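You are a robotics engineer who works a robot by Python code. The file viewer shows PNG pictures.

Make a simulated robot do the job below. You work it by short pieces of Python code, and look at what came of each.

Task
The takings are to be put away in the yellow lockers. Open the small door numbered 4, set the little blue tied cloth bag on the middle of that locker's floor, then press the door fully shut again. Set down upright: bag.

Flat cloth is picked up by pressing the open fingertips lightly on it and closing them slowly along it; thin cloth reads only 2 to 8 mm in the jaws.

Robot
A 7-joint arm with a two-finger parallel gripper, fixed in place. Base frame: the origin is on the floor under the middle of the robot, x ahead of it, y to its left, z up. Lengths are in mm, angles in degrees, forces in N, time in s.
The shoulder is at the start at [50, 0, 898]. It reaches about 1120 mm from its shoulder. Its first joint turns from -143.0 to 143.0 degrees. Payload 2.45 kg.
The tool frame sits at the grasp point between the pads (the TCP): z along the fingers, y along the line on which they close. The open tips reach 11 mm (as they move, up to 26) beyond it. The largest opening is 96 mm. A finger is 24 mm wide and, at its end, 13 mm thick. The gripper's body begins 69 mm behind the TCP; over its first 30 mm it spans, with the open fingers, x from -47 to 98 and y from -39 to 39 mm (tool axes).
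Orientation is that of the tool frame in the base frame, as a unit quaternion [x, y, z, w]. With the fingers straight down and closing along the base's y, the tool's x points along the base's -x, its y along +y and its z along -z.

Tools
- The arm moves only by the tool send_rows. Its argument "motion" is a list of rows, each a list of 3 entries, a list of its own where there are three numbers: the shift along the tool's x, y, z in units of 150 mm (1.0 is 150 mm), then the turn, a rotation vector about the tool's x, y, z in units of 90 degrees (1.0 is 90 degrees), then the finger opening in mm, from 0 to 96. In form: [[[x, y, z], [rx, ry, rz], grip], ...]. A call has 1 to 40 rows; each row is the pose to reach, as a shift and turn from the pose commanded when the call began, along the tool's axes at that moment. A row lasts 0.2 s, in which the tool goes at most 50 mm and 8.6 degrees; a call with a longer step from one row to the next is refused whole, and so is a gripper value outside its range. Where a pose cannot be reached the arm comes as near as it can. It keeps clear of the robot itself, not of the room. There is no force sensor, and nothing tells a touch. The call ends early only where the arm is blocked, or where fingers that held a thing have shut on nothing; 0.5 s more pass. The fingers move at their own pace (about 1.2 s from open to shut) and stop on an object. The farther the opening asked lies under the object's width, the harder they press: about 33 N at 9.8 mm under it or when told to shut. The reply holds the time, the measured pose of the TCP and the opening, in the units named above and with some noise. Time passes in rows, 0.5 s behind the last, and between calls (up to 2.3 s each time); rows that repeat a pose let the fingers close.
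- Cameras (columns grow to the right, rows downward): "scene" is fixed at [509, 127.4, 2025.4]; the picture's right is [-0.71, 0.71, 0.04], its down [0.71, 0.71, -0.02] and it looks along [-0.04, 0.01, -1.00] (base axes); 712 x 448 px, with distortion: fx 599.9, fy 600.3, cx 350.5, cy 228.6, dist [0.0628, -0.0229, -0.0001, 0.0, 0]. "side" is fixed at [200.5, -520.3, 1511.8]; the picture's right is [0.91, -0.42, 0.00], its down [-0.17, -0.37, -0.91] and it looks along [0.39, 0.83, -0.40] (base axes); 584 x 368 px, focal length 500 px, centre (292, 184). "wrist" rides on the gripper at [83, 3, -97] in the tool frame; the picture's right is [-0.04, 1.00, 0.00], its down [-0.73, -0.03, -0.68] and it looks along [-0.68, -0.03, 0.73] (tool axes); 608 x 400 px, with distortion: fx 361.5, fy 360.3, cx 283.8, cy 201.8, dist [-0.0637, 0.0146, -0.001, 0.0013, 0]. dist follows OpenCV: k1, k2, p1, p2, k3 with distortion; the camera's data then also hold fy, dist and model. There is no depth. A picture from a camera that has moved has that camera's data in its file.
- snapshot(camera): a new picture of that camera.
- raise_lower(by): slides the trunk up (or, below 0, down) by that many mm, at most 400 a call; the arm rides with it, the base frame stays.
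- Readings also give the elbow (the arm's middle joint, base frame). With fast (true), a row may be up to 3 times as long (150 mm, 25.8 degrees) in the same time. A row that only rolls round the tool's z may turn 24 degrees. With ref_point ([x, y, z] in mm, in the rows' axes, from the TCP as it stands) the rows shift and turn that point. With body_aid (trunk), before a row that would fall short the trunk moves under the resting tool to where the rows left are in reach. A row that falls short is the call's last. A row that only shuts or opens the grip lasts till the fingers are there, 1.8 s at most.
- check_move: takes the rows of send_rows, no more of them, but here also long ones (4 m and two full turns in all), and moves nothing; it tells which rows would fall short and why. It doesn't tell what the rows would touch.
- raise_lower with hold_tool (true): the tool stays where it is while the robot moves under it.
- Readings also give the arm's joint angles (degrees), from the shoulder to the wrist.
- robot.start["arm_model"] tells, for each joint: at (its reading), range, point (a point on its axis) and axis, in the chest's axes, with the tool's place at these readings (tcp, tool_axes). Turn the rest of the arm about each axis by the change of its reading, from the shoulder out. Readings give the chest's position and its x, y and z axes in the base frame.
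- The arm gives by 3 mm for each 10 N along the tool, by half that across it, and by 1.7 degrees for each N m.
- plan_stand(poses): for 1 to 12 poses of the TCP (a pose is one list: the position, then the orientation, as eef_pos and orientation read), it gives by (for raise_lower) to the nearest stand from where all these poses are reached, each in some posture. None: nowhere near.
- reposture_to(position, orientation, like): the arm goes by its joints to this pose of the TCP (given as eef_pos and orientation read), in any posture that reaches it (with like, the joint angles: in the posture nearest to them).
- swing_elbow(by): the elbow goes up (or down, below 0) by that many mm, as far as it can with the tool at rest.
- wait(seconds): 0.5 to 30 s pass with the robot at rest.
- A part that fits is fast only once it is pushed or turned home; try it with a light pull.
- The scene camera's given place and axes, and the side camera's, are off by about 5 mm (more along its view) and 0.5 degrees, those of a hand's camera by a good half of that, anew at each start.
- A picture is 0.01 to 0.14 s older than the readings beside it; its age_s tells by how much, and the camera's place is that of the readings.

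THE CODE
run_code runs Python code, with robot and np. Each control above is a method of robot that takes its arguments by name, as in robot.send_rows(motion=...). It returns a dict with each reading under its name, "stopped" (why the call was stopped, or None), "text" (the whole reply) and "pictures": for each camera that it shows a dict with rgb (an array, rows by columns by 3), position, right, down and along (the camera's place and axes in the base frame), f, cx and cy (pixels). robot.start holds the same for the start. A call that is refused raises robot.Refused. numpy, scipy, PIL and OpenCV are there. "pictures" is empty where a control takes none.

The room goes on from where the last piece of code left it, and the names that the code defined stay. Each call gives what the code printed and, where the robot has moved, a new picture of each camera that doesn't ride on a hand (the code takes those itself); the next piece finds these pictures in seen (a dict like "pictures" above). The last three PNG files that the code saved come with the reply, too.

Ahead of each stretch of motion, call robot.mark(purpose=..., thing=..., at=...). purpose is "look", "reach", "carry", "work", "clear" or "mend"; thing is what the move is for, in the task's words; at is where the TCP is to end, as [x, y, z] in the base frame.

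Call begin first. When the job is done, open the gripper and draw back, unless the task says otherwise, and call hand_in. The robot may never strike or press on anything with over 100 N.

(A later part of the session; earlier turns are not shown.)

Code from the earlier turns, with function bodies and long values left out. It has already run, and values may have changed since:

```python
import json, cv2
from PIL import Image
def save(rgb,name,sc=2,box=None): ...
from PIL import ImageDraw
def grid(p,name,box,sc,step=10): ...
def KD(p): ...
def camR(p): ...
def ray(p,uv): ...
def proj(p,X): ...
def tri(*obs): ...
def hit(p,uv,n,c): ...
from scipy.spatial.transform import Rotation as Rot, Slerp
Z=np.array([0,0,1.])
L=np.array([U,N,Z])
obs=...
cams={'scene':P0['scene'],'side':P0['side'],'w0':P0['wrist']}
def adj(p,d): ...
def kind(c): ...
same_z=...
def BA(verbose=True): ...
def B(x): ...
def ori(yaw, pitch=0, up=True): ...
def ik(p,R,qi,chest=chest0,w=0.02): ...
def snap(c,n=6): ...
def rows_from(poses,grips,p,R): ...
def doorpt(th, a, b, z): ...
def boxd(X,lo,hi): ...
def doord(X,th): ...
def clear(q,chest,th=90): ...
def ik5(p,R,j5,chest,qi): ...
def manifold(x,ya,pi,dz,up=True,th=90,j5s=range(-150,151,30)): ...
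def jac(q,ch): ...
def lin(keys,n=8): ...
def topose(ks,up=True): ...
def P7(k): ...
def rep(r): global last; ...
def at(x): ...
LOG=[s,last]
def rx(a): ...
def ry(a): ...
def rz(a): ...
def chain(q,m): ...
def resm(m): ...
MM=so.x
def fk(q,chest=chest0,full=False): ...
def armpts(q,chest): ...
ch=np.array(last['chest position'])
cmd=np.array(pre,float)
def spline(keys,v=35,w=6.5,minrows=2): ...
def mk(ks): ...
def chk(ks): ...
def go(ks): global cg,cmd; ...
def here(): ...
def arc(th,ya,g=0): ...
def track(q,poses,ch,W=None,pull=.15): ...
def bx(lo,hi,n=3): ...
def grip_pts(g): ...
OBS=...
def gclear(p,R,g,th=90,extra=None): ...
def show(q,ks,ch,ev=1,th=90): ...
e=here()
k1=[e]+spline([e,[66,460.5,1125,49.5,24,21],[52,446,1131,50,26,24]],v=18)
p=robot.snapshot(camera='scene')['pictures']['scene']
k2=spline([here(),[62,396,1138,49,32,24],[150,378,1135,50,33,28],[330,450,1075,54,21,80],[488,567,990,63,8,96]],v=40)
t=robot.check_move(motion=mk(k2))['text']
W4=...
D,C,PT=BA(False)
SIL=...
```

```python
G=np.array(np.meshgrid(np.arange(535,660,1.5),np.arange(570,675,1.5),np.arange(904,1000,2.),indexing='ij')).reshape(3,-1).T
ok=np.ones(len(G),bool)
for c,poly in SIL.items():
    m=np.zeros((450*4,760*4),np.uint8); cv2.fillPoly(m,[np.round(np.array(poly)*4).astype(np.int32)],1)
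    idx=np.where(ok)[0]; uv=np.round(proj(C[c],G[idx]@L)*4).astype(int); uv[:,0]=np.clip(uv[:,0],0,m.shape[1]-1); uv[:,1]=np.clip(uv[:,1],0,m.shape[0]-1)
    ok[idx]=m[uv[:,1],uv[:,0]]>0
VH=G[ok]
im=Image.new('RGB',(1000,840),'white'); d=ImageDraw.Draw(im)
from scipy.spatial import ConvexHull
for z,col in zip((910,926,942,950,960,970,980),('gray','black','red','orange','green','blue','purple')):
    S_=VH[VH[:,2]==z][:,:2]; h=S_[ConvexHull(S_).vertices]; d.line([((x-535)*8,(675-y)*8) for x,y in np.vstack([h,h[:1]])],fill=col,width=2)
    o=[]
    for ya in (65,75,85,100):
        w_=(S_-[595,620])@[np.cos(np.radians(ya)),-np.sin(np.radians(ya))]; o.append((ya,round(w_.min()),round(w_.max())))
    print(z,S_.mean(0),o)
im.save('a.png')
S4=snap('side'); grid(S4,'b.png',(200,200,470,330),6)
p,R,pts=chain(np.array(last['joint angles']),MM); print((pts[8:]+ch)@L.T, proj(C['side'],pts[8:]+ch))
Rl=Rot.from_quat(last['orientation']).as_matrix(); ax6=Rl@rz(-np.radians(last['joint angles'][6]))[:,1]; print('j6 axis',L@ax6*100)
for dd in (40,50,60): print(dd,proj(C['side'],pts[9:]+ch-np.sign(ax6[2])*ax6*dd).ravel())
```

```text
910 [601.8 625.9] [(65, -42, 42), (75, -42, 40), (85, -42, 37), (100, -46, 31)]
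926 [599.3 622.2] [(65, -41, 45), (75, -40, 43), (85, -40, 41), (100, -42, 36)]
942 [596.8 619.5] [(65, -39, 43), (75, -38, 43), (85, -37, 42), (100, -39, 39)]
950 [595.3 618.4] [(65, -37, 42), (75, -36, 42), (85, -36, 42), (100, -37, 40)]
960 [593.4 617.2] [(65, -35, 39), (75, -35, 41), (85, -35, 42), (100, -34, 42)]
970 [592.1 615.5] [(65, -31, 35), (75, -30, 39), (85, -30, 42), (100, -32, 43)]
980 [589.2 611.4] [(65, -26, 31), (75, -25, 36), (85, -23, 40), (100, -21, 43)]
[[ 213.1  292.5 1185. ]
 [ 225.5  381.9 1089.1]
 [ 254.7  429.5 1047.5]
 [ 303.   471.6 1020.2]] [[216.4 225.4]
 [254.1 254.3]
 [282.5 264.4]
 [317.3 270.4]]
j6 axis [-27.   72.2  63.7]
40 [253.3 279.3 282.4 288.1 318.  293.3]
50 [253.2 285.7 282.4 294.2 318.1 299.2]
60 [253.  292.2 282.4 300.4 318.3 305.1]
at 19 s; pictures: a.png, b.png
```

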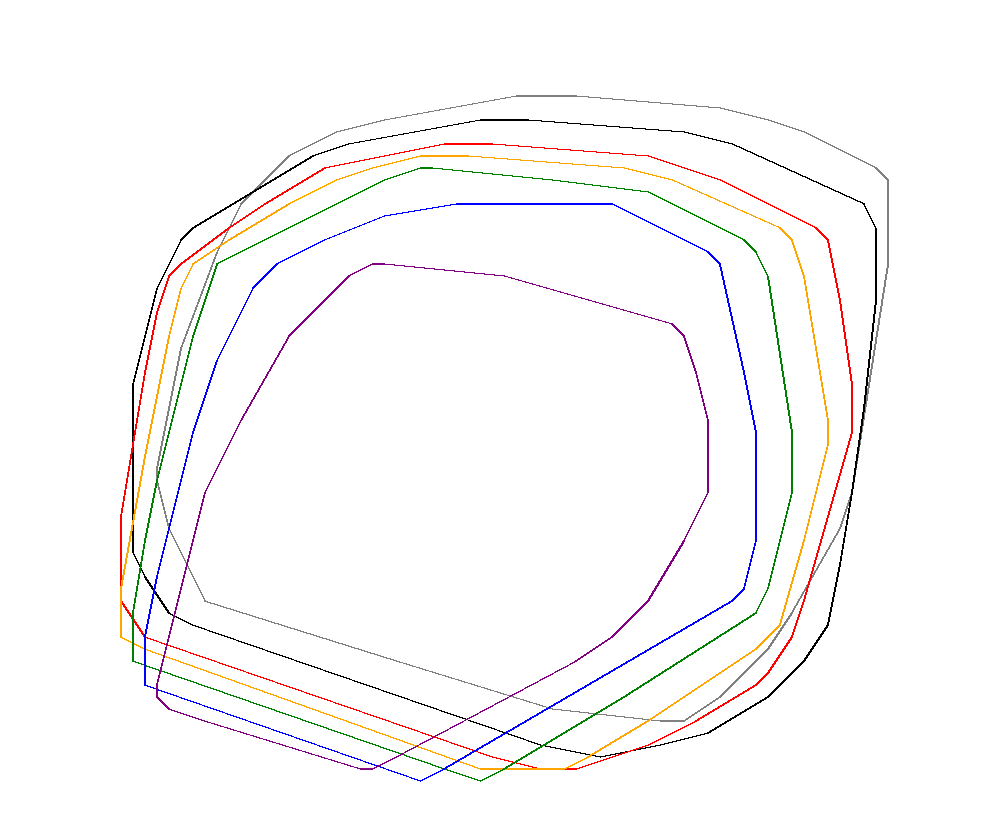

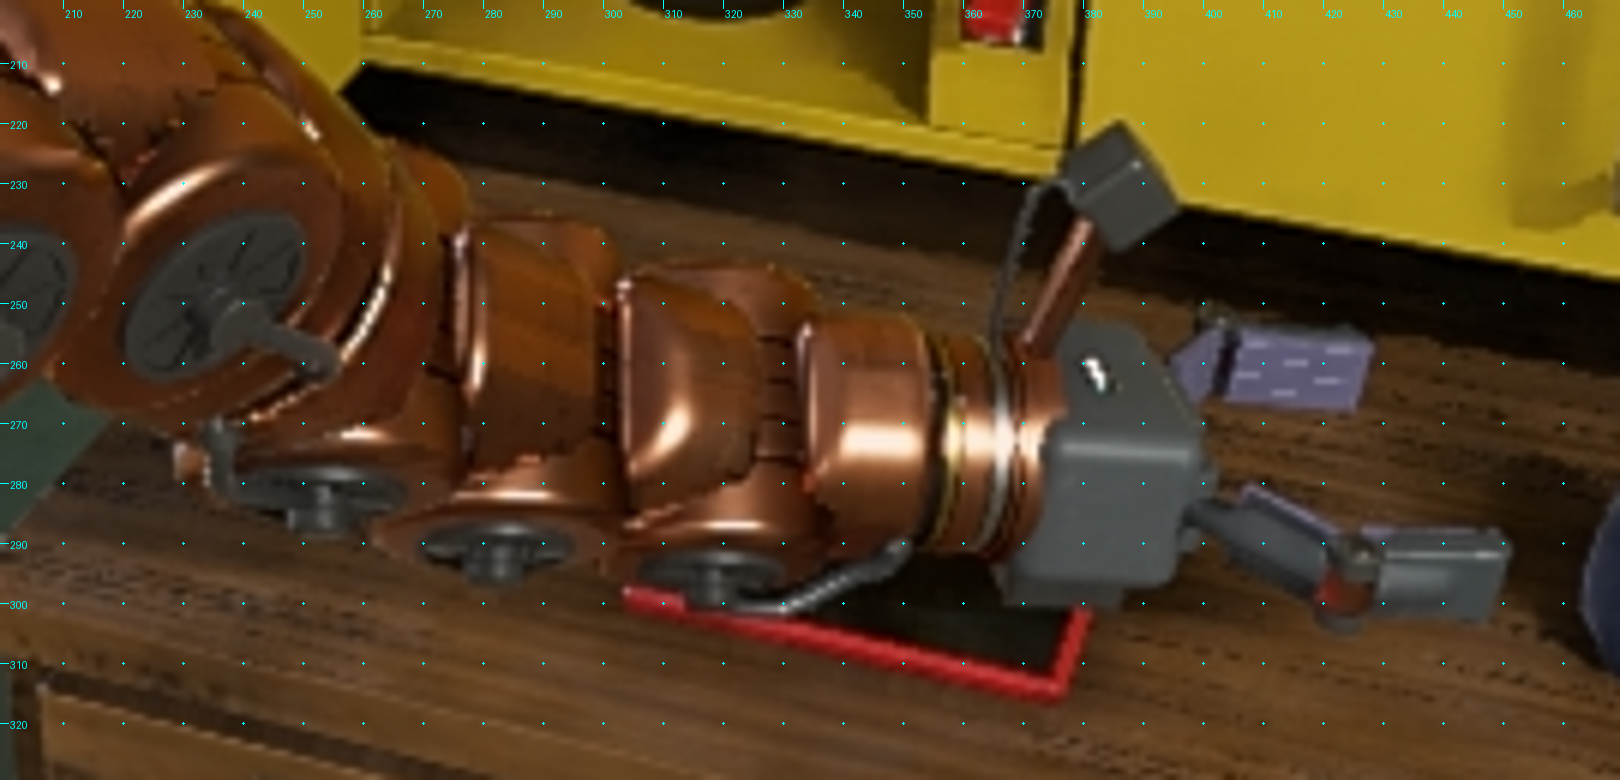

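```python
def tool_pt(cam,uv,rd,y):
    p=np.array(rd['eef_pos']); R=Rot.from_quat(rd['orientation']).as_matrix(); return R.T@(hit(cam,uv,R[:,1],R[:,1]@p+y)-p)
for uv,y in [((396.3,233.5),15),((386.3,241.8),15),((378,233),15),((388.7,226),15),((386,219.3),-10),((376,225.5),-10),((371,232),3),((386,300.3),12),((367,300),12)]: print(uv,tool_pt(C['side'],uv,last,y))
rd=LOG[-3]; print(rd['time_s'])
for uv,y in [((165.3,142.5),15),((157.5,131.5),15),((157,127.3),-10)]: print(uv,tool_pt(C['side'],uv,rd,y))
OBS['lockTop']=((116,642,1214),(324,850,1600))
k3=spline([here(),[528,602,968,74,7.5,96],[565,612.5,957,77,7,96],[595,618.5,954,79,6.5,96]],v=18); show(last['joint angles'],k3,ch)
VHB=VH@L
for k in k3:
    p,R=topose([k])[0]; X=(VHB-p)@R
    print(np.round(k[:3]),round(boxd(X,(-12,48,-45),(12,66,11)),1),round(boxd(X,(-12,-66,-45),(12,-48,11)),1),round(X[:,2].min()))
chk(k3)
```

```text
(396.3, 233.5) [ 91.6  15.  -92.7]
(386.3, 241.8) [  74.5   15.  -106.5]
(378, 233) [  90.3   15.  -124.6]
(388.7, 226) [ 104.7   15.  -109.1]
(386, 219.3) [ 104.2  -10.  -106. ]
(376, 225.5) [  91.  -10. -121.]
(371, 232) [  84.8    3.  -132.3]
(386, 300.3) [-46.8  12.  -78.8]
(367, 300) [ -47.8   12.  -114.3]
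13.8
(165.3, 142.5) [ 92.7  15.  -91.5]
(157.5, 131.5) [ 107.4   15.  -108.6]
(157, 127.3) [ 107.4  -10.  -106.6]
   [492 572 987  65   8  96] [-25   9   9  28  44 -20 140] 0.0 (109, 90) [('lockR', 27), ('phone', 38), ('counter', 48)]
   [501 583 981  68   8  96] [-26  10   8  26  49 -20 139] 0.1 (102, 84) [('lockR', 25), ('phone', 34), ('counter', 43)]
   [513 593 975  71   8  96] [-27  12   8  25  54 -20 136] 0.1 (99, 77) [('phone', 28), ('lockR', 28), ('counter', 36)]
   [526 601 969  74   8  96] [-27  13   7  23  58 -20 134] 0.0 (99, 71) [('phone', 24), ('counter', 30), ('lockR', 30)]
   [541 607 963  75   7  96] [-26  14   6  22  60 -20 133] 0.0 (102, 65) [('phone', 23), ('counter', 24), ('lockR', 29)]
   [558 611 958  77   7  96] [-25  15   6  21  62 -20 132] 0.0 (108, 60) [('counter', 19), ('phone', 19), ('lockR', 27)]
   [575 615 956  78   7  96] [-24  16   5  20  63 -19 130] 0.0 (112, 57) [('counter', 16), ('lockR', 20), ('phone', 21)]
   [588 617 954  79   7  96] [-23  17   5  19  65 -19 128] 0.0 (115, 55) [('counter', 14), ('lockR', 16), ('phone', 19)]
   [595 618 954  79   6  96] [-22  17   5  18  66 -19 128] 0.1 (117, 54) [('counter', 13), ('lockR', 14), ('phone', 18)]
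[492. 572. 987.] 59.2 75.3 62
[501. 583. 981.] 48.7 65.1 50
[513. 593. 975.] 36.8 51.5 36
[526. 601. 969.] 27.4 37.1 21
[541. 607. 963.] 20.5 24.0 5
[558. 611. 958.] 12.3 15.6 -12
[575. 615. 956.] 7.4 9.8 -29
[588. 617. 954.] 6.7 9.3 -42
[595. 618. 954.] 6.9 9.2 -49
every row is in reach
at 19 s; pictures: scene, side
```

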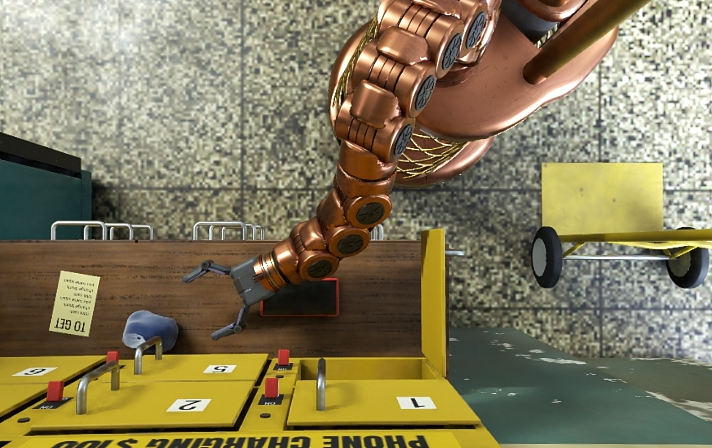

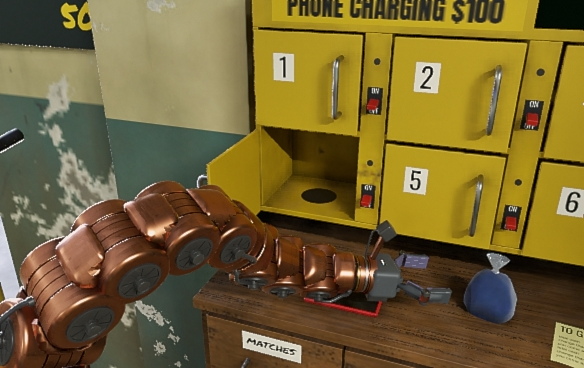

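```python
k3=spline([here(),[528,602,968,74,7.5,96],[565,613,957,77,7,96],[595,619.2,953.5,79,6.5,96]],v=18)
robot.mark(purpose='reach',thing='little blue tied cloth bag',at=at(k3[-1]))
go(k3)
W5=snap('wrist',4); grid(W5,'a.png',(0,0,608,400),2.5,20)
S5={c:snap(c,3) for c in ('scene','side')}
grid(S5['side'],'b.png',(290,200,560,340),6); grid(S5['scene'],'c.png',(100,260,320,390),7)
```

```text
t 21.4 stopped None tcp [594.5 618.2 951.3] yaw 79.2 pitch 6.8 roll 0.1 gap 95.9 q [-32.8, 16.8, 13.7, 17.5, 56.6, -19.3, 123.7] elbow [ 241.5  401.8 1097.5] chest [0.8, 0.1, 844.2]
  off [-0.5 -1.  -2.2]
at 21 s; pictures: scene, side, a.png, b.png, c.png
```

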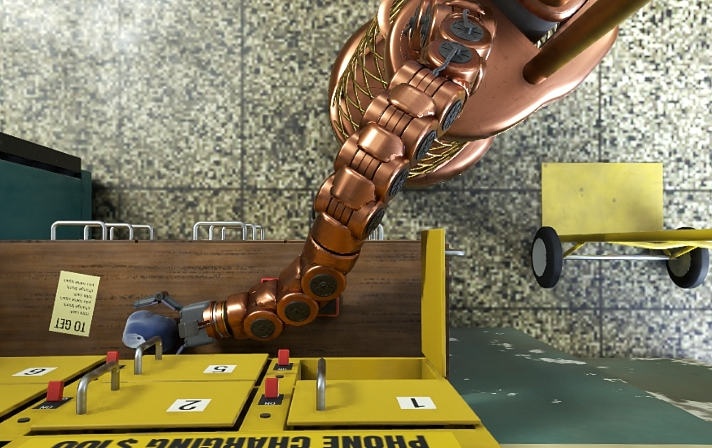

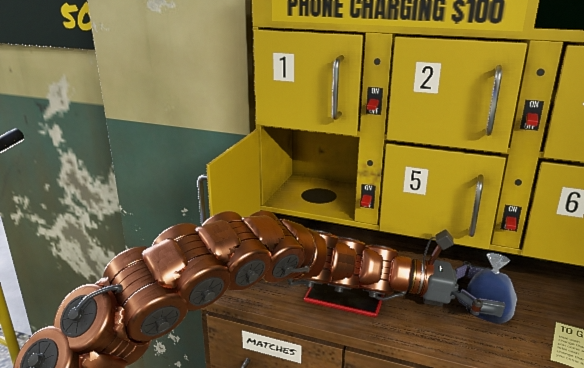

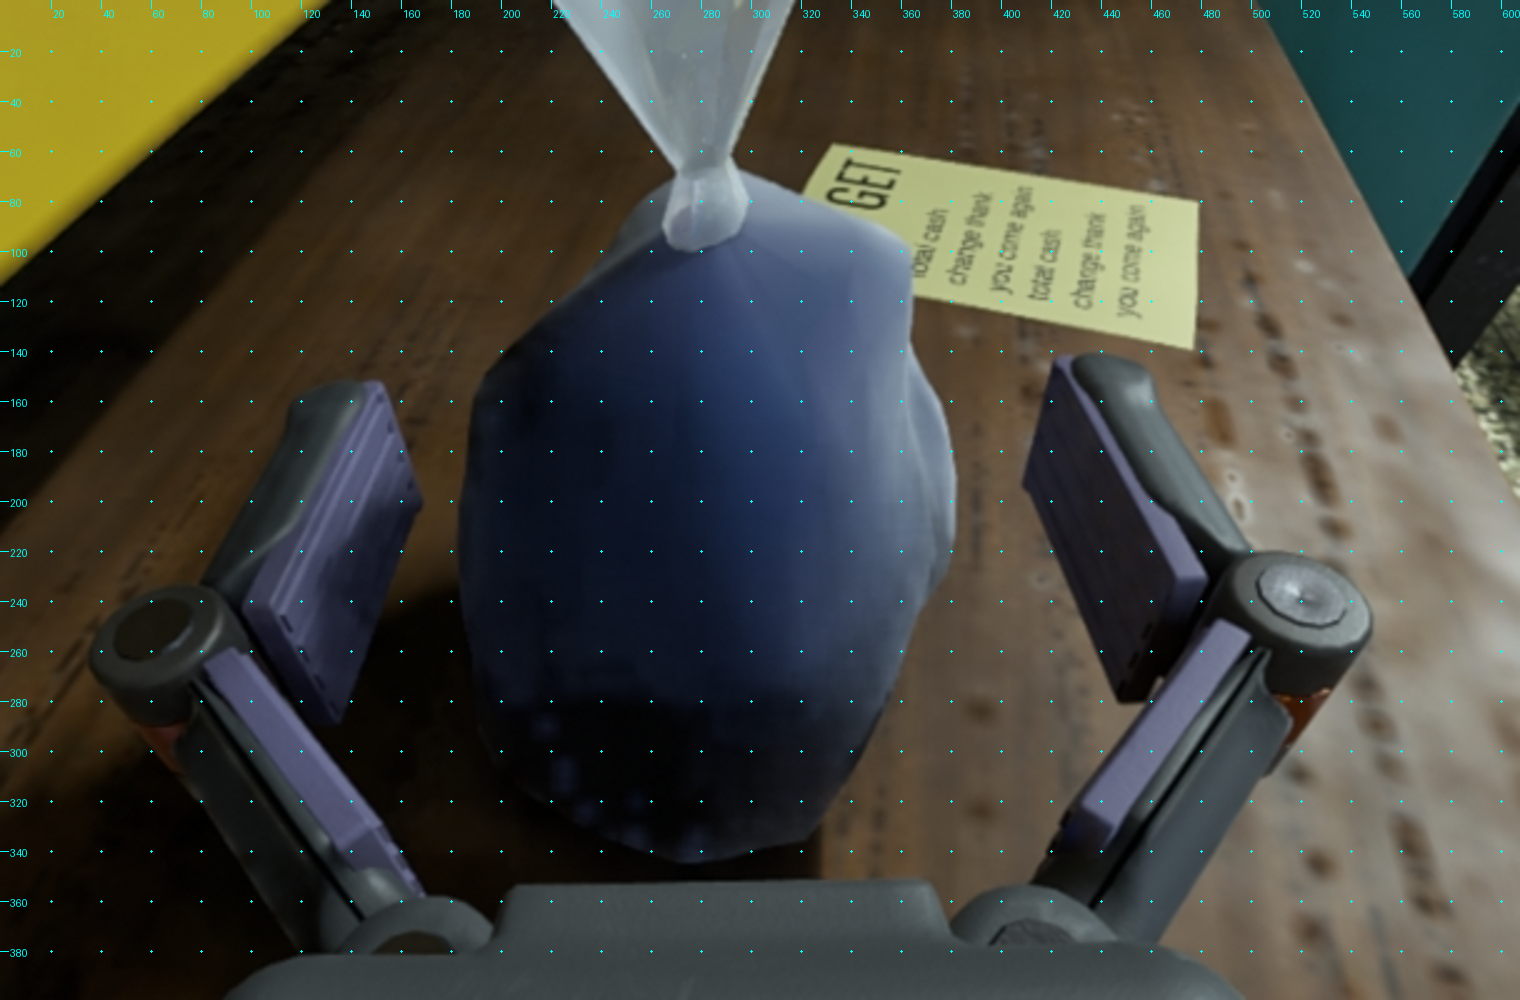

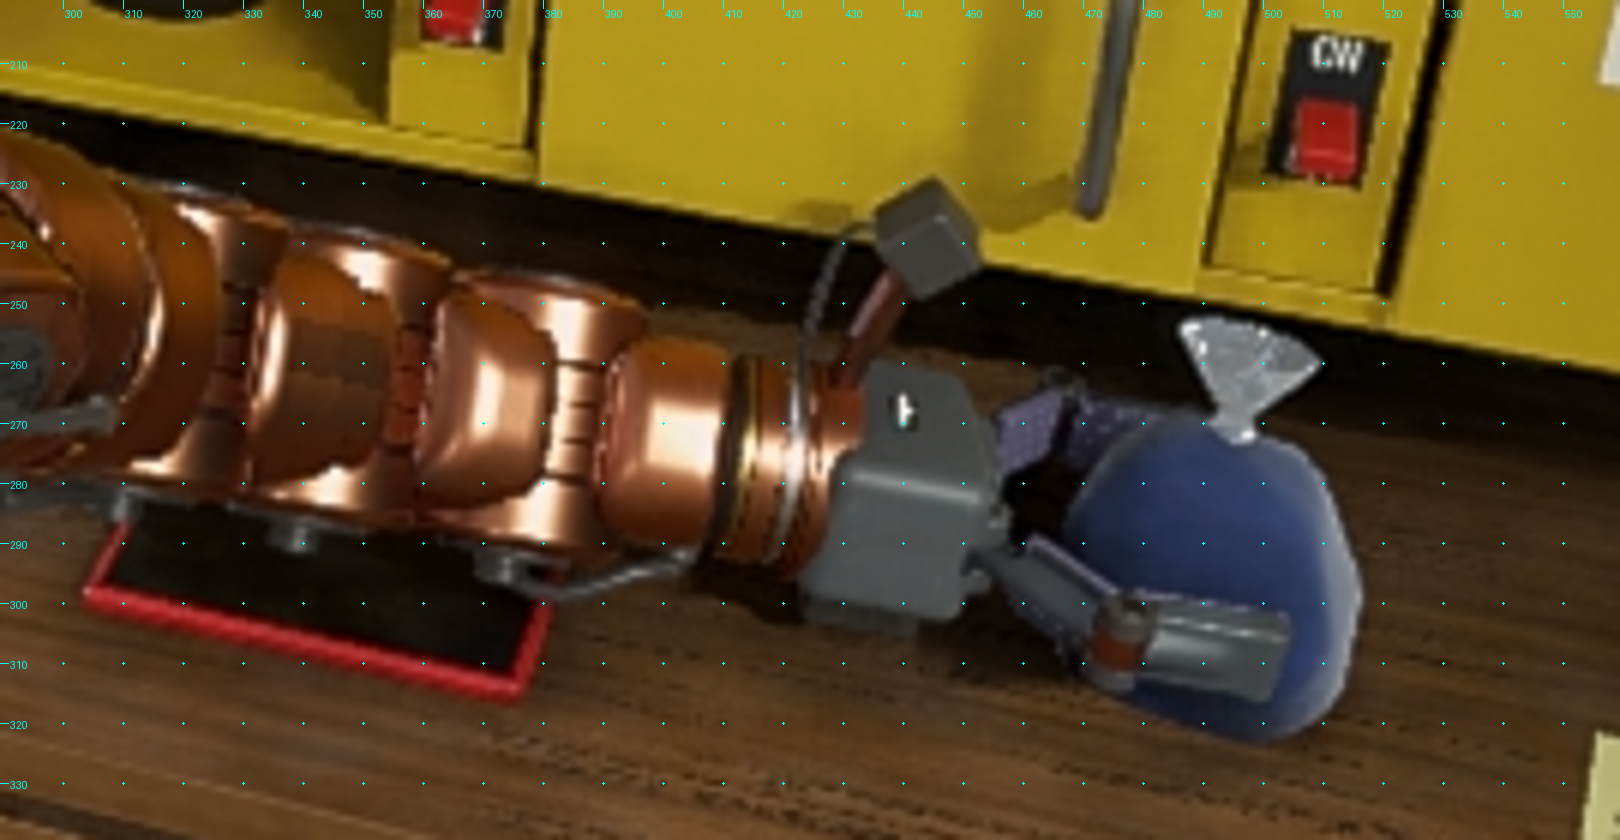

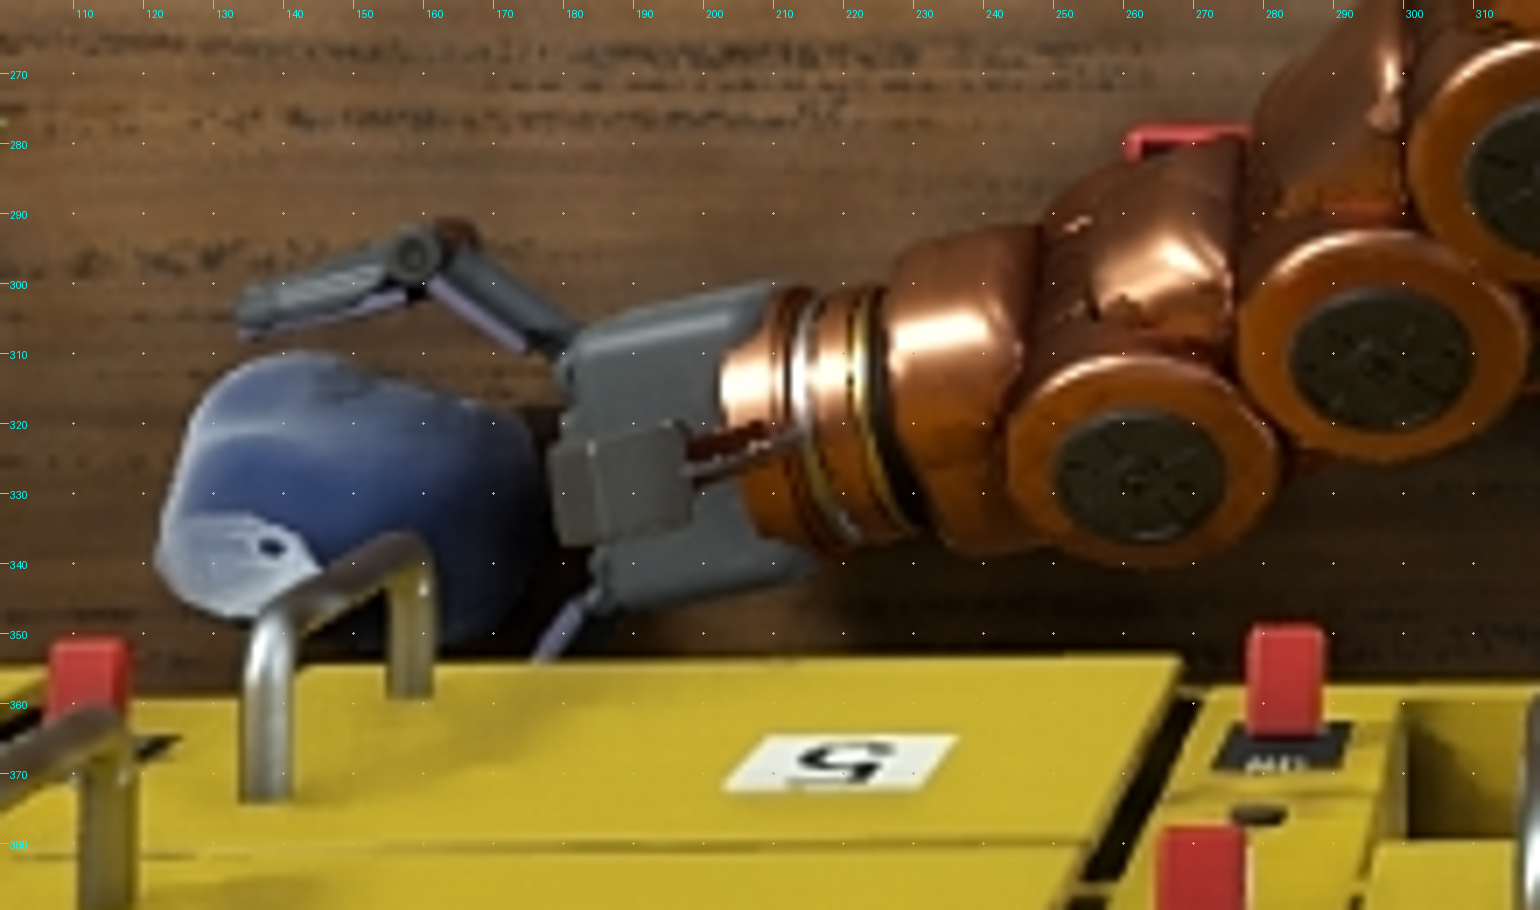

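```python
e=here(); e[5]=45
go([e])
W6=snap('wrist',4); grid(W6,'a.png',(0,0,608,400),2.5,20)
S6={c:snap(c,3) for c in ('scene','side')}
grid(S6['side'],'b.png',(400,210,560,340),7); grid(S6['scene'],'c.png',(100,280,240,380),9)
```

```text
t 22.5 stopped None tcp [594.  619.5 953.9] yaw 79.1 pitch 6.4 roll 0.3 gap 48.4 q [-32.8, 16.9, 13.6, 17.5, 56.4, -19.4, 123.8] elbow [ 243.5  402.6 1095.6] chest [0.6, 0.1, 844.2]
  off [-1.   0.3  0.4]
at 23 s; pictures: scene, side, a.png, b.png, c.png
```

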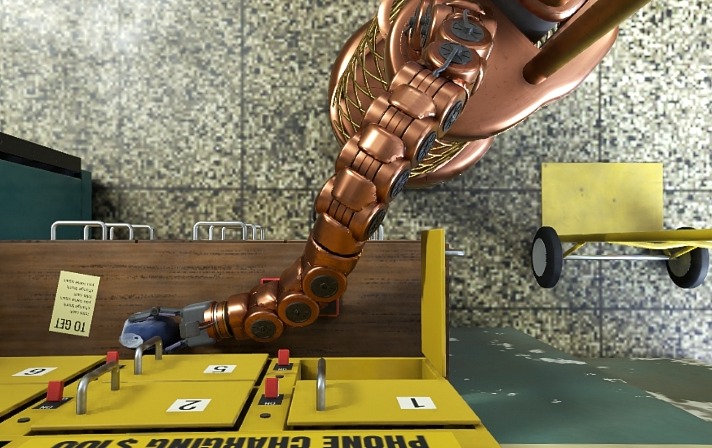

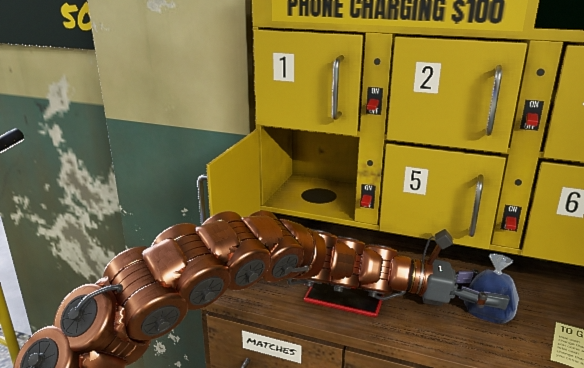

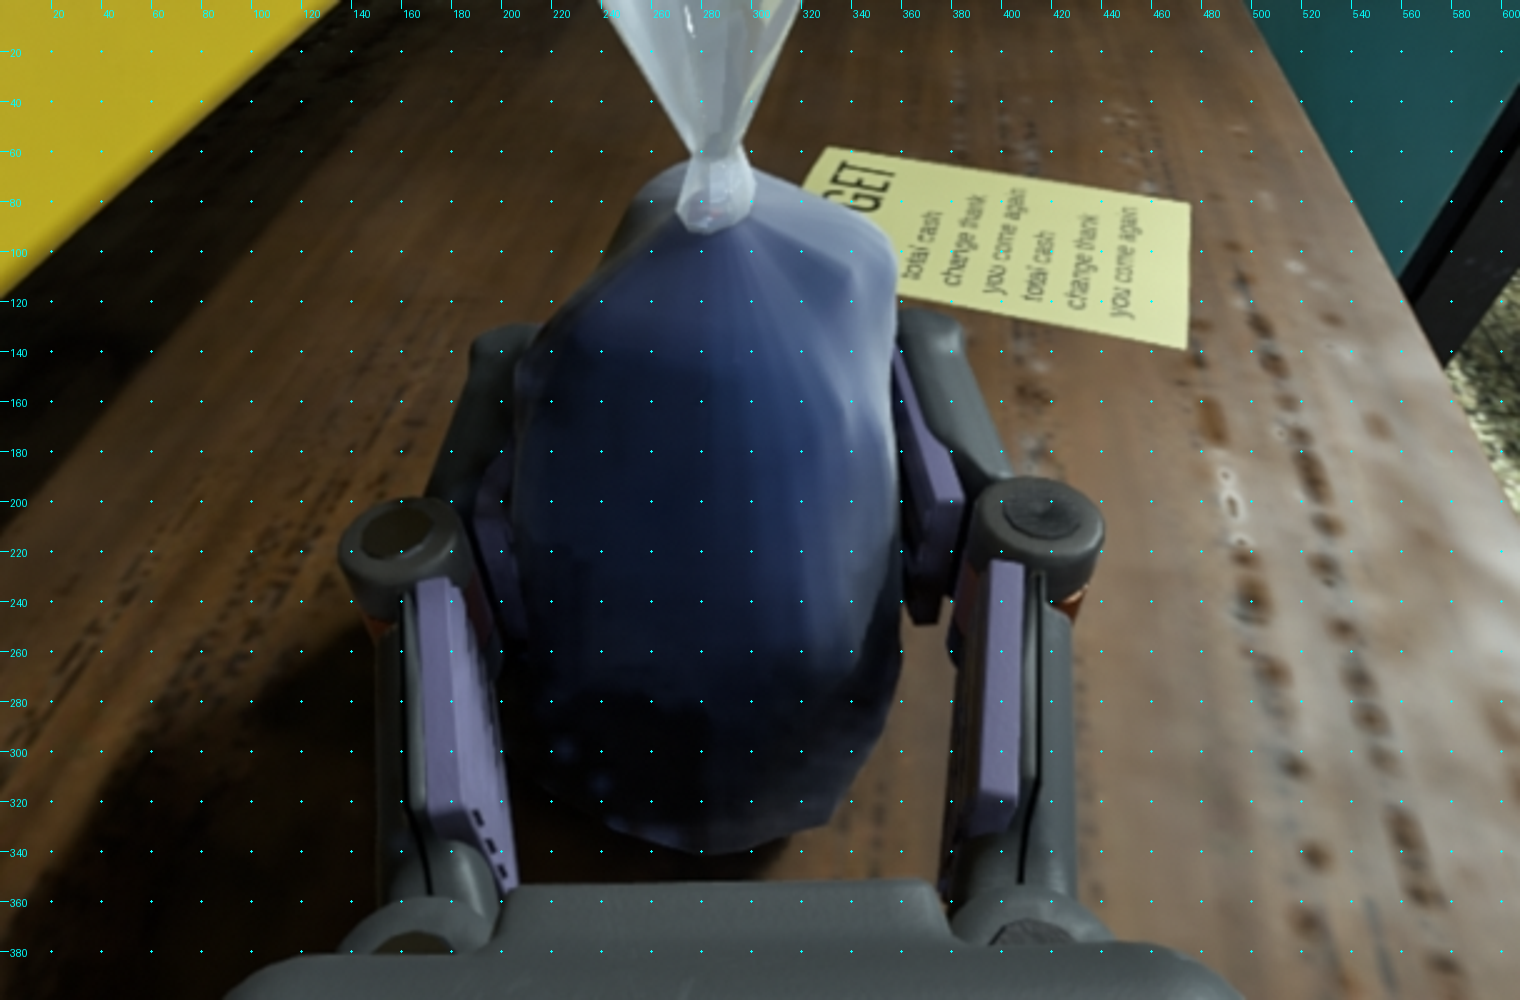

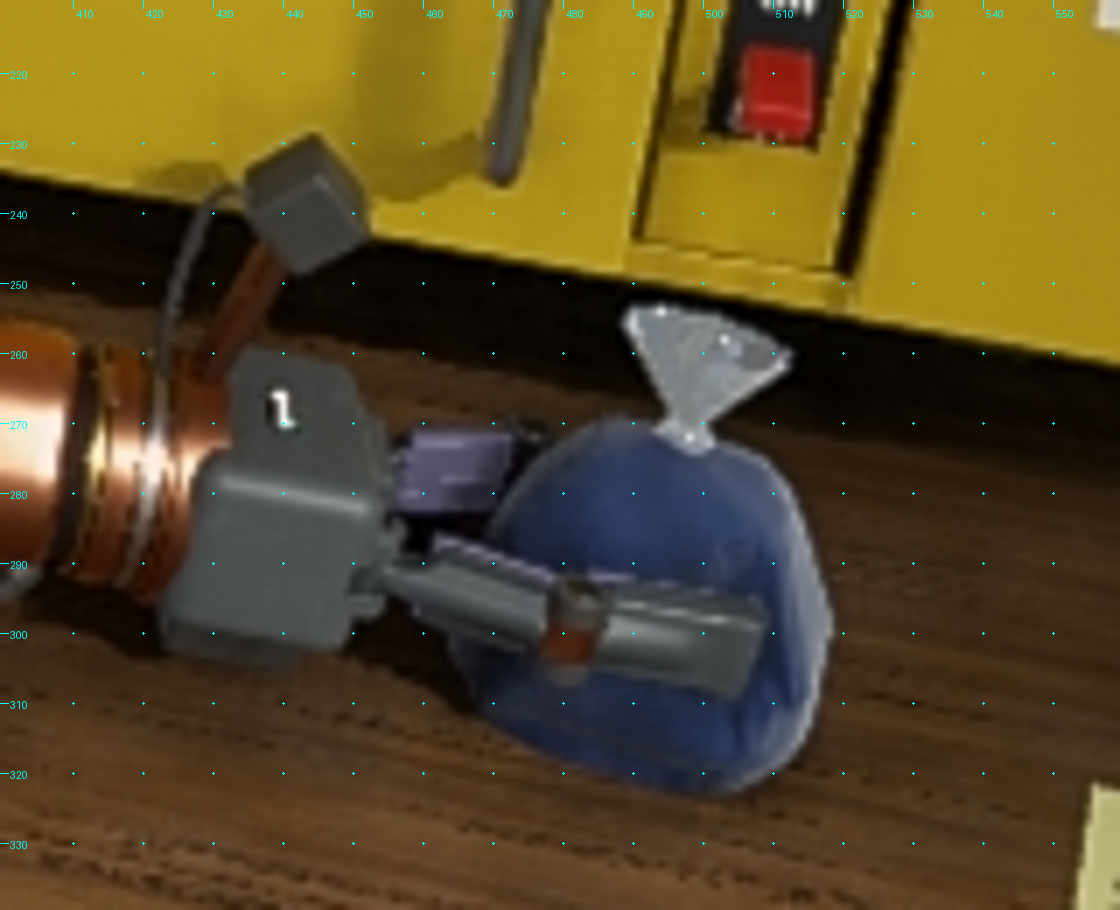

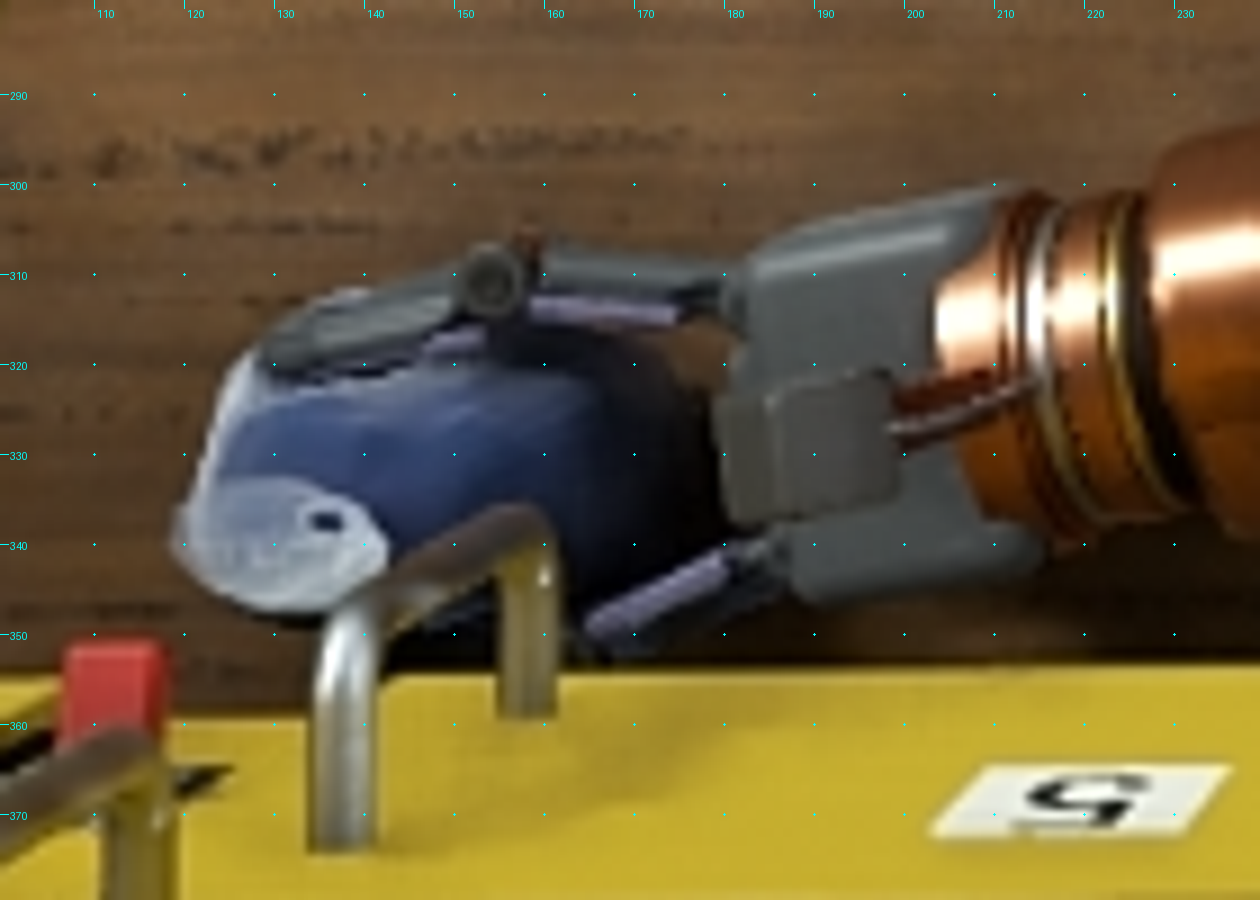

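```python
GR=dict(last); GG=39
BAGP=np.vstack([bx((-52,-38,-48),(40,38,52)),bx((40,-15,-20),(78,15,28))])
k4=spline([np.r_[cmd,GG],[593,613,968,78,6.5,GG],[575,570,995,66,6.5,GG],[520,525,1050,52,6.5,GG]],v=24)
qa=show(last['joint angles'],k4,ch)
for k in k4: print(gclear(*topose([k])[0],0,extra=BAGP))
Bp=np.array([243,560,1100,-6,6.5,GG])
for j5,qi in ((50,[-20,1,35,29,60,5,45]),(70,[-18,1,30,29,60,5,45]),(90,[-10,2,21,31,90,11,34]),(110,[-5,2,5,31,90,18,40])):
    qb,er=ik5(*topose([Bp])[0],j5,ch,qi); print('B',qb,er)
    if er<1:
        for t in np.linspace(0,1,7):
            q=qa*(1-t)+qb*t; p,R=fk(q,ch); up=R@(ori(0,6.5).T@Z)
            print('    ',L@p,'tilt',round(np.degrees(np.arccos(up[2]))),clear(q,ch),gclear(p,R,45)[:2],gclear(p,R,0,extra=BAGP)[:1])
        k5=spline([Bp,[234,645,1093,-6,6,GG],[224,736,1090,-6,6,GG]],v=30); show(qb,k5,ch,ev=2)
```

```text
[594 616 962  79   6  39] [-30  16  12  18  58 -19 125] 0.1 (126, 62) [('lockR', 16), ('counter', 21), ('phone', 26)]
   [591 607 974  77   6  39] [-27  15  10  20  56 -19 127] 0.0 (135, 75) [('lockR', 20), ('h5', 32), ('counter', 34)]
   [584 588 984  71   6  39] [-22  13   8  22  49 -18 135] 0.0 (152, 85) [('lockR', 33), ('counter', 44), ('phone', 46)]
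   [575 570 995  66   6  39] [-17  11   7  25  41 -17 142] 0.0 (167, 95) [('lockR', 37), ('h5', 47), ('counter', 54)]
   [ 565  557 1007   62    6   39] [-14  10   6  26  35 -16 146] 0.0 (177, 107) [('h5', 41), ('lockR', 45), ('sw5', 64)]
   [ 553  545 1019   59    6   39] [-11   8   6  28  29 -16 150] 0.0 (186, 120) [('h5', 34), ('lockR', 56), ('sw5', 67)]
   [ 539  535 1033   55    6   39] [-10   7   6  29  24 -15 153] 0.0 (194, 133) [('h5', 32), ('lockR', 66), ('sw5', 77)]
   [ 527  528 1044   53    6   39] [ -9   6   6  29  21 -15 155] 0.1 (199, 145) [('h5', 38), ('lockR', 73), ('sw5', 89)]
   [ 520  525 1050   52    6   39] [ -8   5   5  30  19 -14 157] 0.2 (200, 150) [('h5', 43), ('lockR', 76), ('sw5', 96)]
[('counter', 1), ('lockR', 4), ('sw5', 31)]
[('lockR', 9), ('counter', 14), ('sw5', 19)]
[('lockR', 5), ('sw5', 13), ('h5', 19)]
[('lockR', 14), ('sw5', 21), ('h5', 26)]
[('h5', 15), ('lockR', 25), ('sw5', 30)]
[('h5', 23), ('sw5', 27), ('lockR', 35)]
[('h5', 14), ('sw5', 41), ('lockR', 44)]
[('h5', 12), ('lockR', 50), ('sw5', 57)]
[('h5', 14), ('lockR', 52), ('sw5', 65)]
B [-16.1  -0.4  36.   30.8  50.    1.2  55.5] 0.37098190008013715
     [ 519.9  525.  1049.9] tilt 0 (200, 150) [('h5', 43), ('lockR', 74)] [('h5', 14)]
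     [ 504.9  512.4 1022.1] tilt 9 (212, 139) [('h5', 69), ('lockR', 86)] [('h5', 29)]
     [ 471.1  514.2 1000.5] tilt 16 (217, 131) [('counter', 76), ('phone', 82)] [('counter', 28)]
     [422.  526.7 993.5] tilt 19 (214, 130) [('phone', 59), ('counter', 70)] [('phone', 10)]
     [ 363.1  543.5 1006.9] tilt 18 (198, 141) [('lockR', 64), ('phone', 72)] [('sw4', 21)]
     [ 301.   557.1 1043. ] tilt 11 (169, 164) [('sw4', 47), ('lockR', 62)] [('sw4', 8)]
     [ 243.1  560.  1100.1] tilt 0 (133, 201) [('sw4', 71), ('lockR', 73)] [('floor', 41)]
   [ 242  571 1099   -6    6   39] [-18   0  36  30  64   1  42] 0.0 (132, 199) [('lockR', 68), ('sw4', 70), ('floor', 74)]
   [ 237  620 1094   -6    6   39] [-29   1  36  28  94   1  12] 0.2 (127, 194) [('floor', 48), ('lockR', 57), ('sw4', 64)]
   [ 231  675 1092   -6    6   39] [-34   4  28  26  99   4  20] 0.0 (121, 191) [('h1', 44), ('floor', 45), ('lockTop', 47)]
   [ 225  725 1090   -6    6   39] [-35   6  21  24 103   7  31] 0.0 (115, 190) [('lockTop', 5), ('floor', 21), ('h1', 42)]
   [ 224  736 1090   -6    6   39] [-34   7  18  24 105   8  33] 0.0 (114, 189) [('lockTop', 5), ('floor', 20), ('h1', 43)]
B [-15.   -0.2  34.1  31.   70.    2.1  38. ] 4.954150141800893e-06
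     [ 519.9  525.  1049.9] tilt 0 (200, 150) [('h5', 43), ('lockR', 74)] [('h5', 14)]
     [ 507.4  505.7 1013.8] tilt 11 (212, 134) [('h5', 77), ('counter', 88)] [('h5', 38)]
     [471.6 504.6 984.9] tilt 19 (217, 122) [('counter', 59), ('phone', 69)] [('counter', 10)]
     [418.3 517.8 974.4] tilt 23 (214, 119) [('phone', 38), ('counter', 49)] [('counter', 0)]
     [355.9 537.6 989.8] tilt 22 (196, 130) [('phone', 54), ('counter', 65)] [('phone', 4)]
     [ 294.1  554.6 1033.1] tilt 13 (166, 158) [('sw4', 56), ('lockR', 64)] [('sw4', 20)]
     [ 243.  560. 1100.] tilt 0 (133, 200) [('sw4', 71), ('lockR', 73)] [('floor', 41)]
   [ 242  571 1099   -6    6   39] [-18   0  35  31  74   2  33] 0.0 (132, 199) [('lockR', 68), ('sw4', 70), ('floor', 74)]
   [ 237  620 1094   -6    6   39] [-29   1  36  28  94   1  12] 0.2 (127, 194) [('floor', 48), ('lockR', 57), ('sw4', 64)]
   [ 231  675 1092   -6    6   39] [-34   4  28  26  99   4  20] 0.0 (121, 191) [('h1', 44), ('floor', 45), ('lockTop', 47)]
   [ 225  725 1090   -6    6   39] [-35   6  21  24 103   7  31] 0.0 (115, 190) [('lockTop', 5), ('floor', 21), ('h1', 42)]
   [ 224  736 1090   -6    6   39] [-34   7  18  24 105   8  33] 0.0 (114, 189) [('lockTop', 5), ('floor', 20), ('h1', 43)]
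B [-10.7   0.4  25.2  31.6  90.    6.5  30.3] 8.344758221670168e-07
     [ 519.9  525.  1049.9] tilt 0 (200, 150) [('h5', 43), ('lockR', 74)] [('h5', 14)]
     [506.  499.8 999. ] tilt 14 (210, 125) [('counter', 74), ('h5', 91)] [('counter', 27)]
     [463.8 495.3 960.5] tilt 25 (214, 108) [('counter', 32), ('phone', 46)] [('counter', 0)]
     [403.5 508.3 947.7] tilt 29 (210, 103) [('phone', 10), ('counter', 21)] [('counter', 0)]
     [338.  530.5 967.9] tilt 26 (190, 116) [('phone', 30), ('counter', 41)] [('counter', 0)]
     [ 280.7  551.2 1021.3] tilt 16 (158, 150) [('lockR', 67), ('sw4', 69)] [('lockR', 29)]
     [ 243.  560. 1100.] tilt 0 (133, 200) [('sw4', 71), ('lockR', 73)] [('floor', 41)]
   [ 242  571 1099   -6    6   39] [-11   1  22  31  95   8  29] 0.0 (132, 199) [('lockR', 68), ('sw4', 70), ('floor', 74)]
   [ 237  620 1094   -6    6   39] [-16   3  16  30 107  10  29] 0.0 (127, 194) [('floor', 48), ('lockR', 57), ('sw4', 64)]
   [ 231  675 1092   -6    6   39] [-21   5  11  28 113  11  33] 0.0 (121, 191) [('h1', 44), ('floor', 45), ('lockTop', 47)]
   [ 225  725 1090   -6    6   39] [-23   7   8  25 116  12  38] 0.1 (115, 190) [('lockTop', 5), ('floor', 21), ('h1', 42)]
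   [ 224  736 1090   -6    6   39] [-23   8   7  25 117  12  40] 0.0 (114, 189) [('lockTop', 5), ('floor', 20), ('h1', 43)]
B [ -1.2   0.5   3.   32.3 110.   17.5  42.6] 8.163963777052385e-07
     [ 519.9  525.  1049.9] tilt 0 (200, 150) [('h5', 43), ('lockR', 74)] [('h5', 14)]
     [498.2 493.5 981.3] tilt 18 (205, 115) [('counter', 54), ('phone', 78)] [('counter', 6)]
     [446.  480.9 934. ] tilt 32 (207, 96) [('counter', 4), ('phone', 28)] [('counter', 0)]
     [378.6 489.9 919.8] tilt 37 (204, 91) [('counter', 0), ('phone', 0)] [('counter', 0)]
     [313.5 515.  945. ] tilt 33 (178, 105) [('phone', 6), ('counter', 15)] [('counter', 0)]
     [ 265.4  543.5 1007.9] tilt 20 (148, 143) [('phone', 69), ('lockR', 79)] [('phone', 21)]
     [ 243.  560. 1100.] tilt 0 (133, 200) [('sw4', 71), ('lockR', 73)] [('floor', 41)]
   [ 242  571 1099   -6    6   39] [ -3   1   3  32 112  17  42] 0.0 (132, 199) [('lockR', 68), ('sw4', 70), ('floor', 74)]
   [ 237  620 1094   -6    6   39] [ -8   3   1  30 118  17  41] 0.0 (127, 194) [('floor', 48), ('lockR', 57), ('sw4', 64)]
   [ 231  675 1092   -6    6   39] [-13   5   1  28 122  15  42] 0.0 (121, 191) [('h1', 44), ('floor', 45), ('lockTop', 47)]
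   [ 225  725 1090   -6    6   39] [-17   7   0  25 123  14  45] 0.1 (114, 190) [('lockTop', 5), ('floor', 21), ('h1', 42)]
   [ 224  736 1090   -6    6   39] [-17   8   0  25 123  14  45] 0.0 (110, 189) [('lockTop', 5), ('floor', 20), ('h1', 43)]
at 23 s; pictures: none, as the robot has not moved
```

```python
def carry(pm=6.5,n=535,ya=-6,v=30,w=5):
    return spline([np.r_[cmd,GG],[593,611,967,78,6.5,GG],[572,555,992,64,6.5,GG],[490,n-25,1065,42,(6.5+pm)/2,GG],[350,n-15,1103,14,pm,GG],[243,565,1098,ya,6,GG]],v=v,w=w)
k5=spline([[243,565,1098,-6,6,GG],[234,645,1092,-6,5.5,GG],[224,736,1089,-6,5.5,GG]],v=30)
for pm in (6.5,15,25):
    kc=carry(pm); print(pm,len(kc)); chk(kc+k5)
kc=carry(); qq=show(last['joint angles'],kc+k5,ch)
```

```text
6.5 19
would fall short: row 19, 20, 24, 25, 26, 27 (row 19: joint 3, 7 at its end (1 is at the shoulder); short by 12.0 mm and 3.0 degrees; another posture of the arm reaches the last pose; with body_aid the robot looks for a place from which the rows are in reach)
15 20
every row is in reach
25 22
every row is in reach
   [594 613 964  78   6  39] [-30  16  12  18  57 -19 125] 0.0 (129, 65) [('lockR', 20), ('counter', 24), ('h5', 28)]
   [589 598 975  76   6  39] [-26  15  10  20  54 -19 129] 0.1 (141, 75) [('lockR', 27), ('counter', 34), ('h5', 36)]
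   [582 576 982  70   6  39] [-20  12   8  24  46 -18 137] 0.0 (159, 83) [('lockR', 41), ('counter', 42), ('phone', 44)]
   [573 557 990  65   6  39] [-15  11   7  26  37 -17 145] 0.0 (177, 91) [('counter', 50), ('phone', 50), ('lockR', 51)]
   [ 561  543 1004   60    6   39] [-12   9   7  28  28 -16 151] 0.0 (190, 105) [('h5', 50), ('lockR', 59), ('counter', 64)]
   [ 544  529 1022   55    6   39] [ -9   7   7  29  20 -16 155] 0.0 (204, 123) [('h5', 42), ('lockR', 72), ('counter', 82)]
   [ 524  518 1042   50    6   39] [ -6   5   7  30  12 -14 158] 0.1 (219, 142) [('h5', 49), ('lockR', 83), ('sw5', 100)]
   [ 502  511 1058   45    6   39] [ -4   4   8  31   4 -13 161] 0.0 (229, 160) [('h5', 68), ('lockR', 90), ('counter', 118)]
   [ 480  510 1069   40    6   39] [ -3   3  10  31  -5 -12 164] 0.0 (235, 172) [('h5', 86), ('lockR', 92), ('counter', 129)]
   [ 457  511 1079   35    6   39] [ -2   2  11  32 -13 -12 167] 0.0 (236, 183) [('lockR', 92), ('h5', 99), ('sw4', 113)]
   [ 433  512 1088   30    6   39] [ -2   1  13  32 -21 -11 170] 0.0 (234, 192) [('lockR', 92), ('sw4', 92), ('h5', 109)]
   [ 407  514 1095   25    6   39] [ -2   1  15  32 -29  -9 172] 0.0 (228, 200) [('sw4', 77), ('lockR', 92), ('h5', 124)]
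   [ 381  516 1101   20    6   39] [ -2   0  19  32 -36  -8 172] 0.0 (217, 205) [('sw4', 70), ('lockR', 91), ('floor', 119)]
   [ 355  519 1103   15    6   39] [ -3   0  22  32 -43  -7 172] 0.0 (205, 208) [('sw4', 70), ('lockR', 90), ('floor', 115)]
   [ 329  524 1103   10    6   39] [ -4   0  26  32 -50  -5 172] 0.0 (190, 207) [('sw4', 73), ('lockR', 90), ('floor', 112)]
   [ 302  534 1103    5    6   39] [ -7   0  30  32 -57  -4 172] 0.1 (172, 205) [('sw4', 65), ('lockR', 85), ('floor', 106)]
   [ 276  547 1101    0    6   39] [-12   0  34  32 -63  -2 172] 0.2 (154, 202) [('sw4', 58), ('lockR', 72), ('floor', 97)]
   [ 254  559 1099   -4    6   39] [-15   0  36  31 -66  -1 172] 2.8 (138, 199) [('sw4', 64), ('lockR', 69), ('floor', 84)]
   [ 243  565 1098   -6    6   39] [-16   0  36  31 -66  -1 172] 5.6 (128, 197) [('lockR', 71), ('sw4', 71), ('floor', 78)]
   [ 242  576 1097   -6    6   39] [-18   0  35  31 -66  -2 172] 5.0 (127, 196) [('lockR', 65), ('sw4', 69), ('floor', 70)]
   [ 239  597 1095   -6    6   39] [-23   1  35  30 -65  -2 172] 4.0 (126, 194) [('floor', 56), ('lockR', 57), ('sw4', 69)]
   [ 236  624 1093   -6    6   39] [-29   1  35  28 -66  -2 172] 2.2 (124, 192) [('floor', 47), ('lockR', 57), ('sw4', 63)]
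   [ 233  650 1092   -6    6   39] [-34   2  35  27 -64  -2 172] 2.9 (121, 190) [('floor', 46), ('lockR', 52), ('h1', 55)]
   [ 230  677 1091   -6    6   39] [-40   3  34  25 -62  -2 172] 4.8 (116, 189) [('floor', 44), ('h1', 45), ('lockTop', 47)]
   [ 228  704 1090   -6    6   39] [-44   4  33  24 -60  -3 172] 7.7 (111, 188) [('lockTop', 21), ('floor', 33), ('h1', 44)]
   [ 225  725 1089   -6    6   39] [-47   4  32  23 -57  -3 172] 10.9 (106, 187) [('lockTop', 6), ('floor', 19), ('h1', 43)]
   [ 224  736 1089   -6    6   39] [-48   5  31  23 -54  -3 172] 13.4 (103, 187) [('lockTop', 6), ('floor', 18), ('h1', 44)]
at 23 s; pictures: scene, side
```

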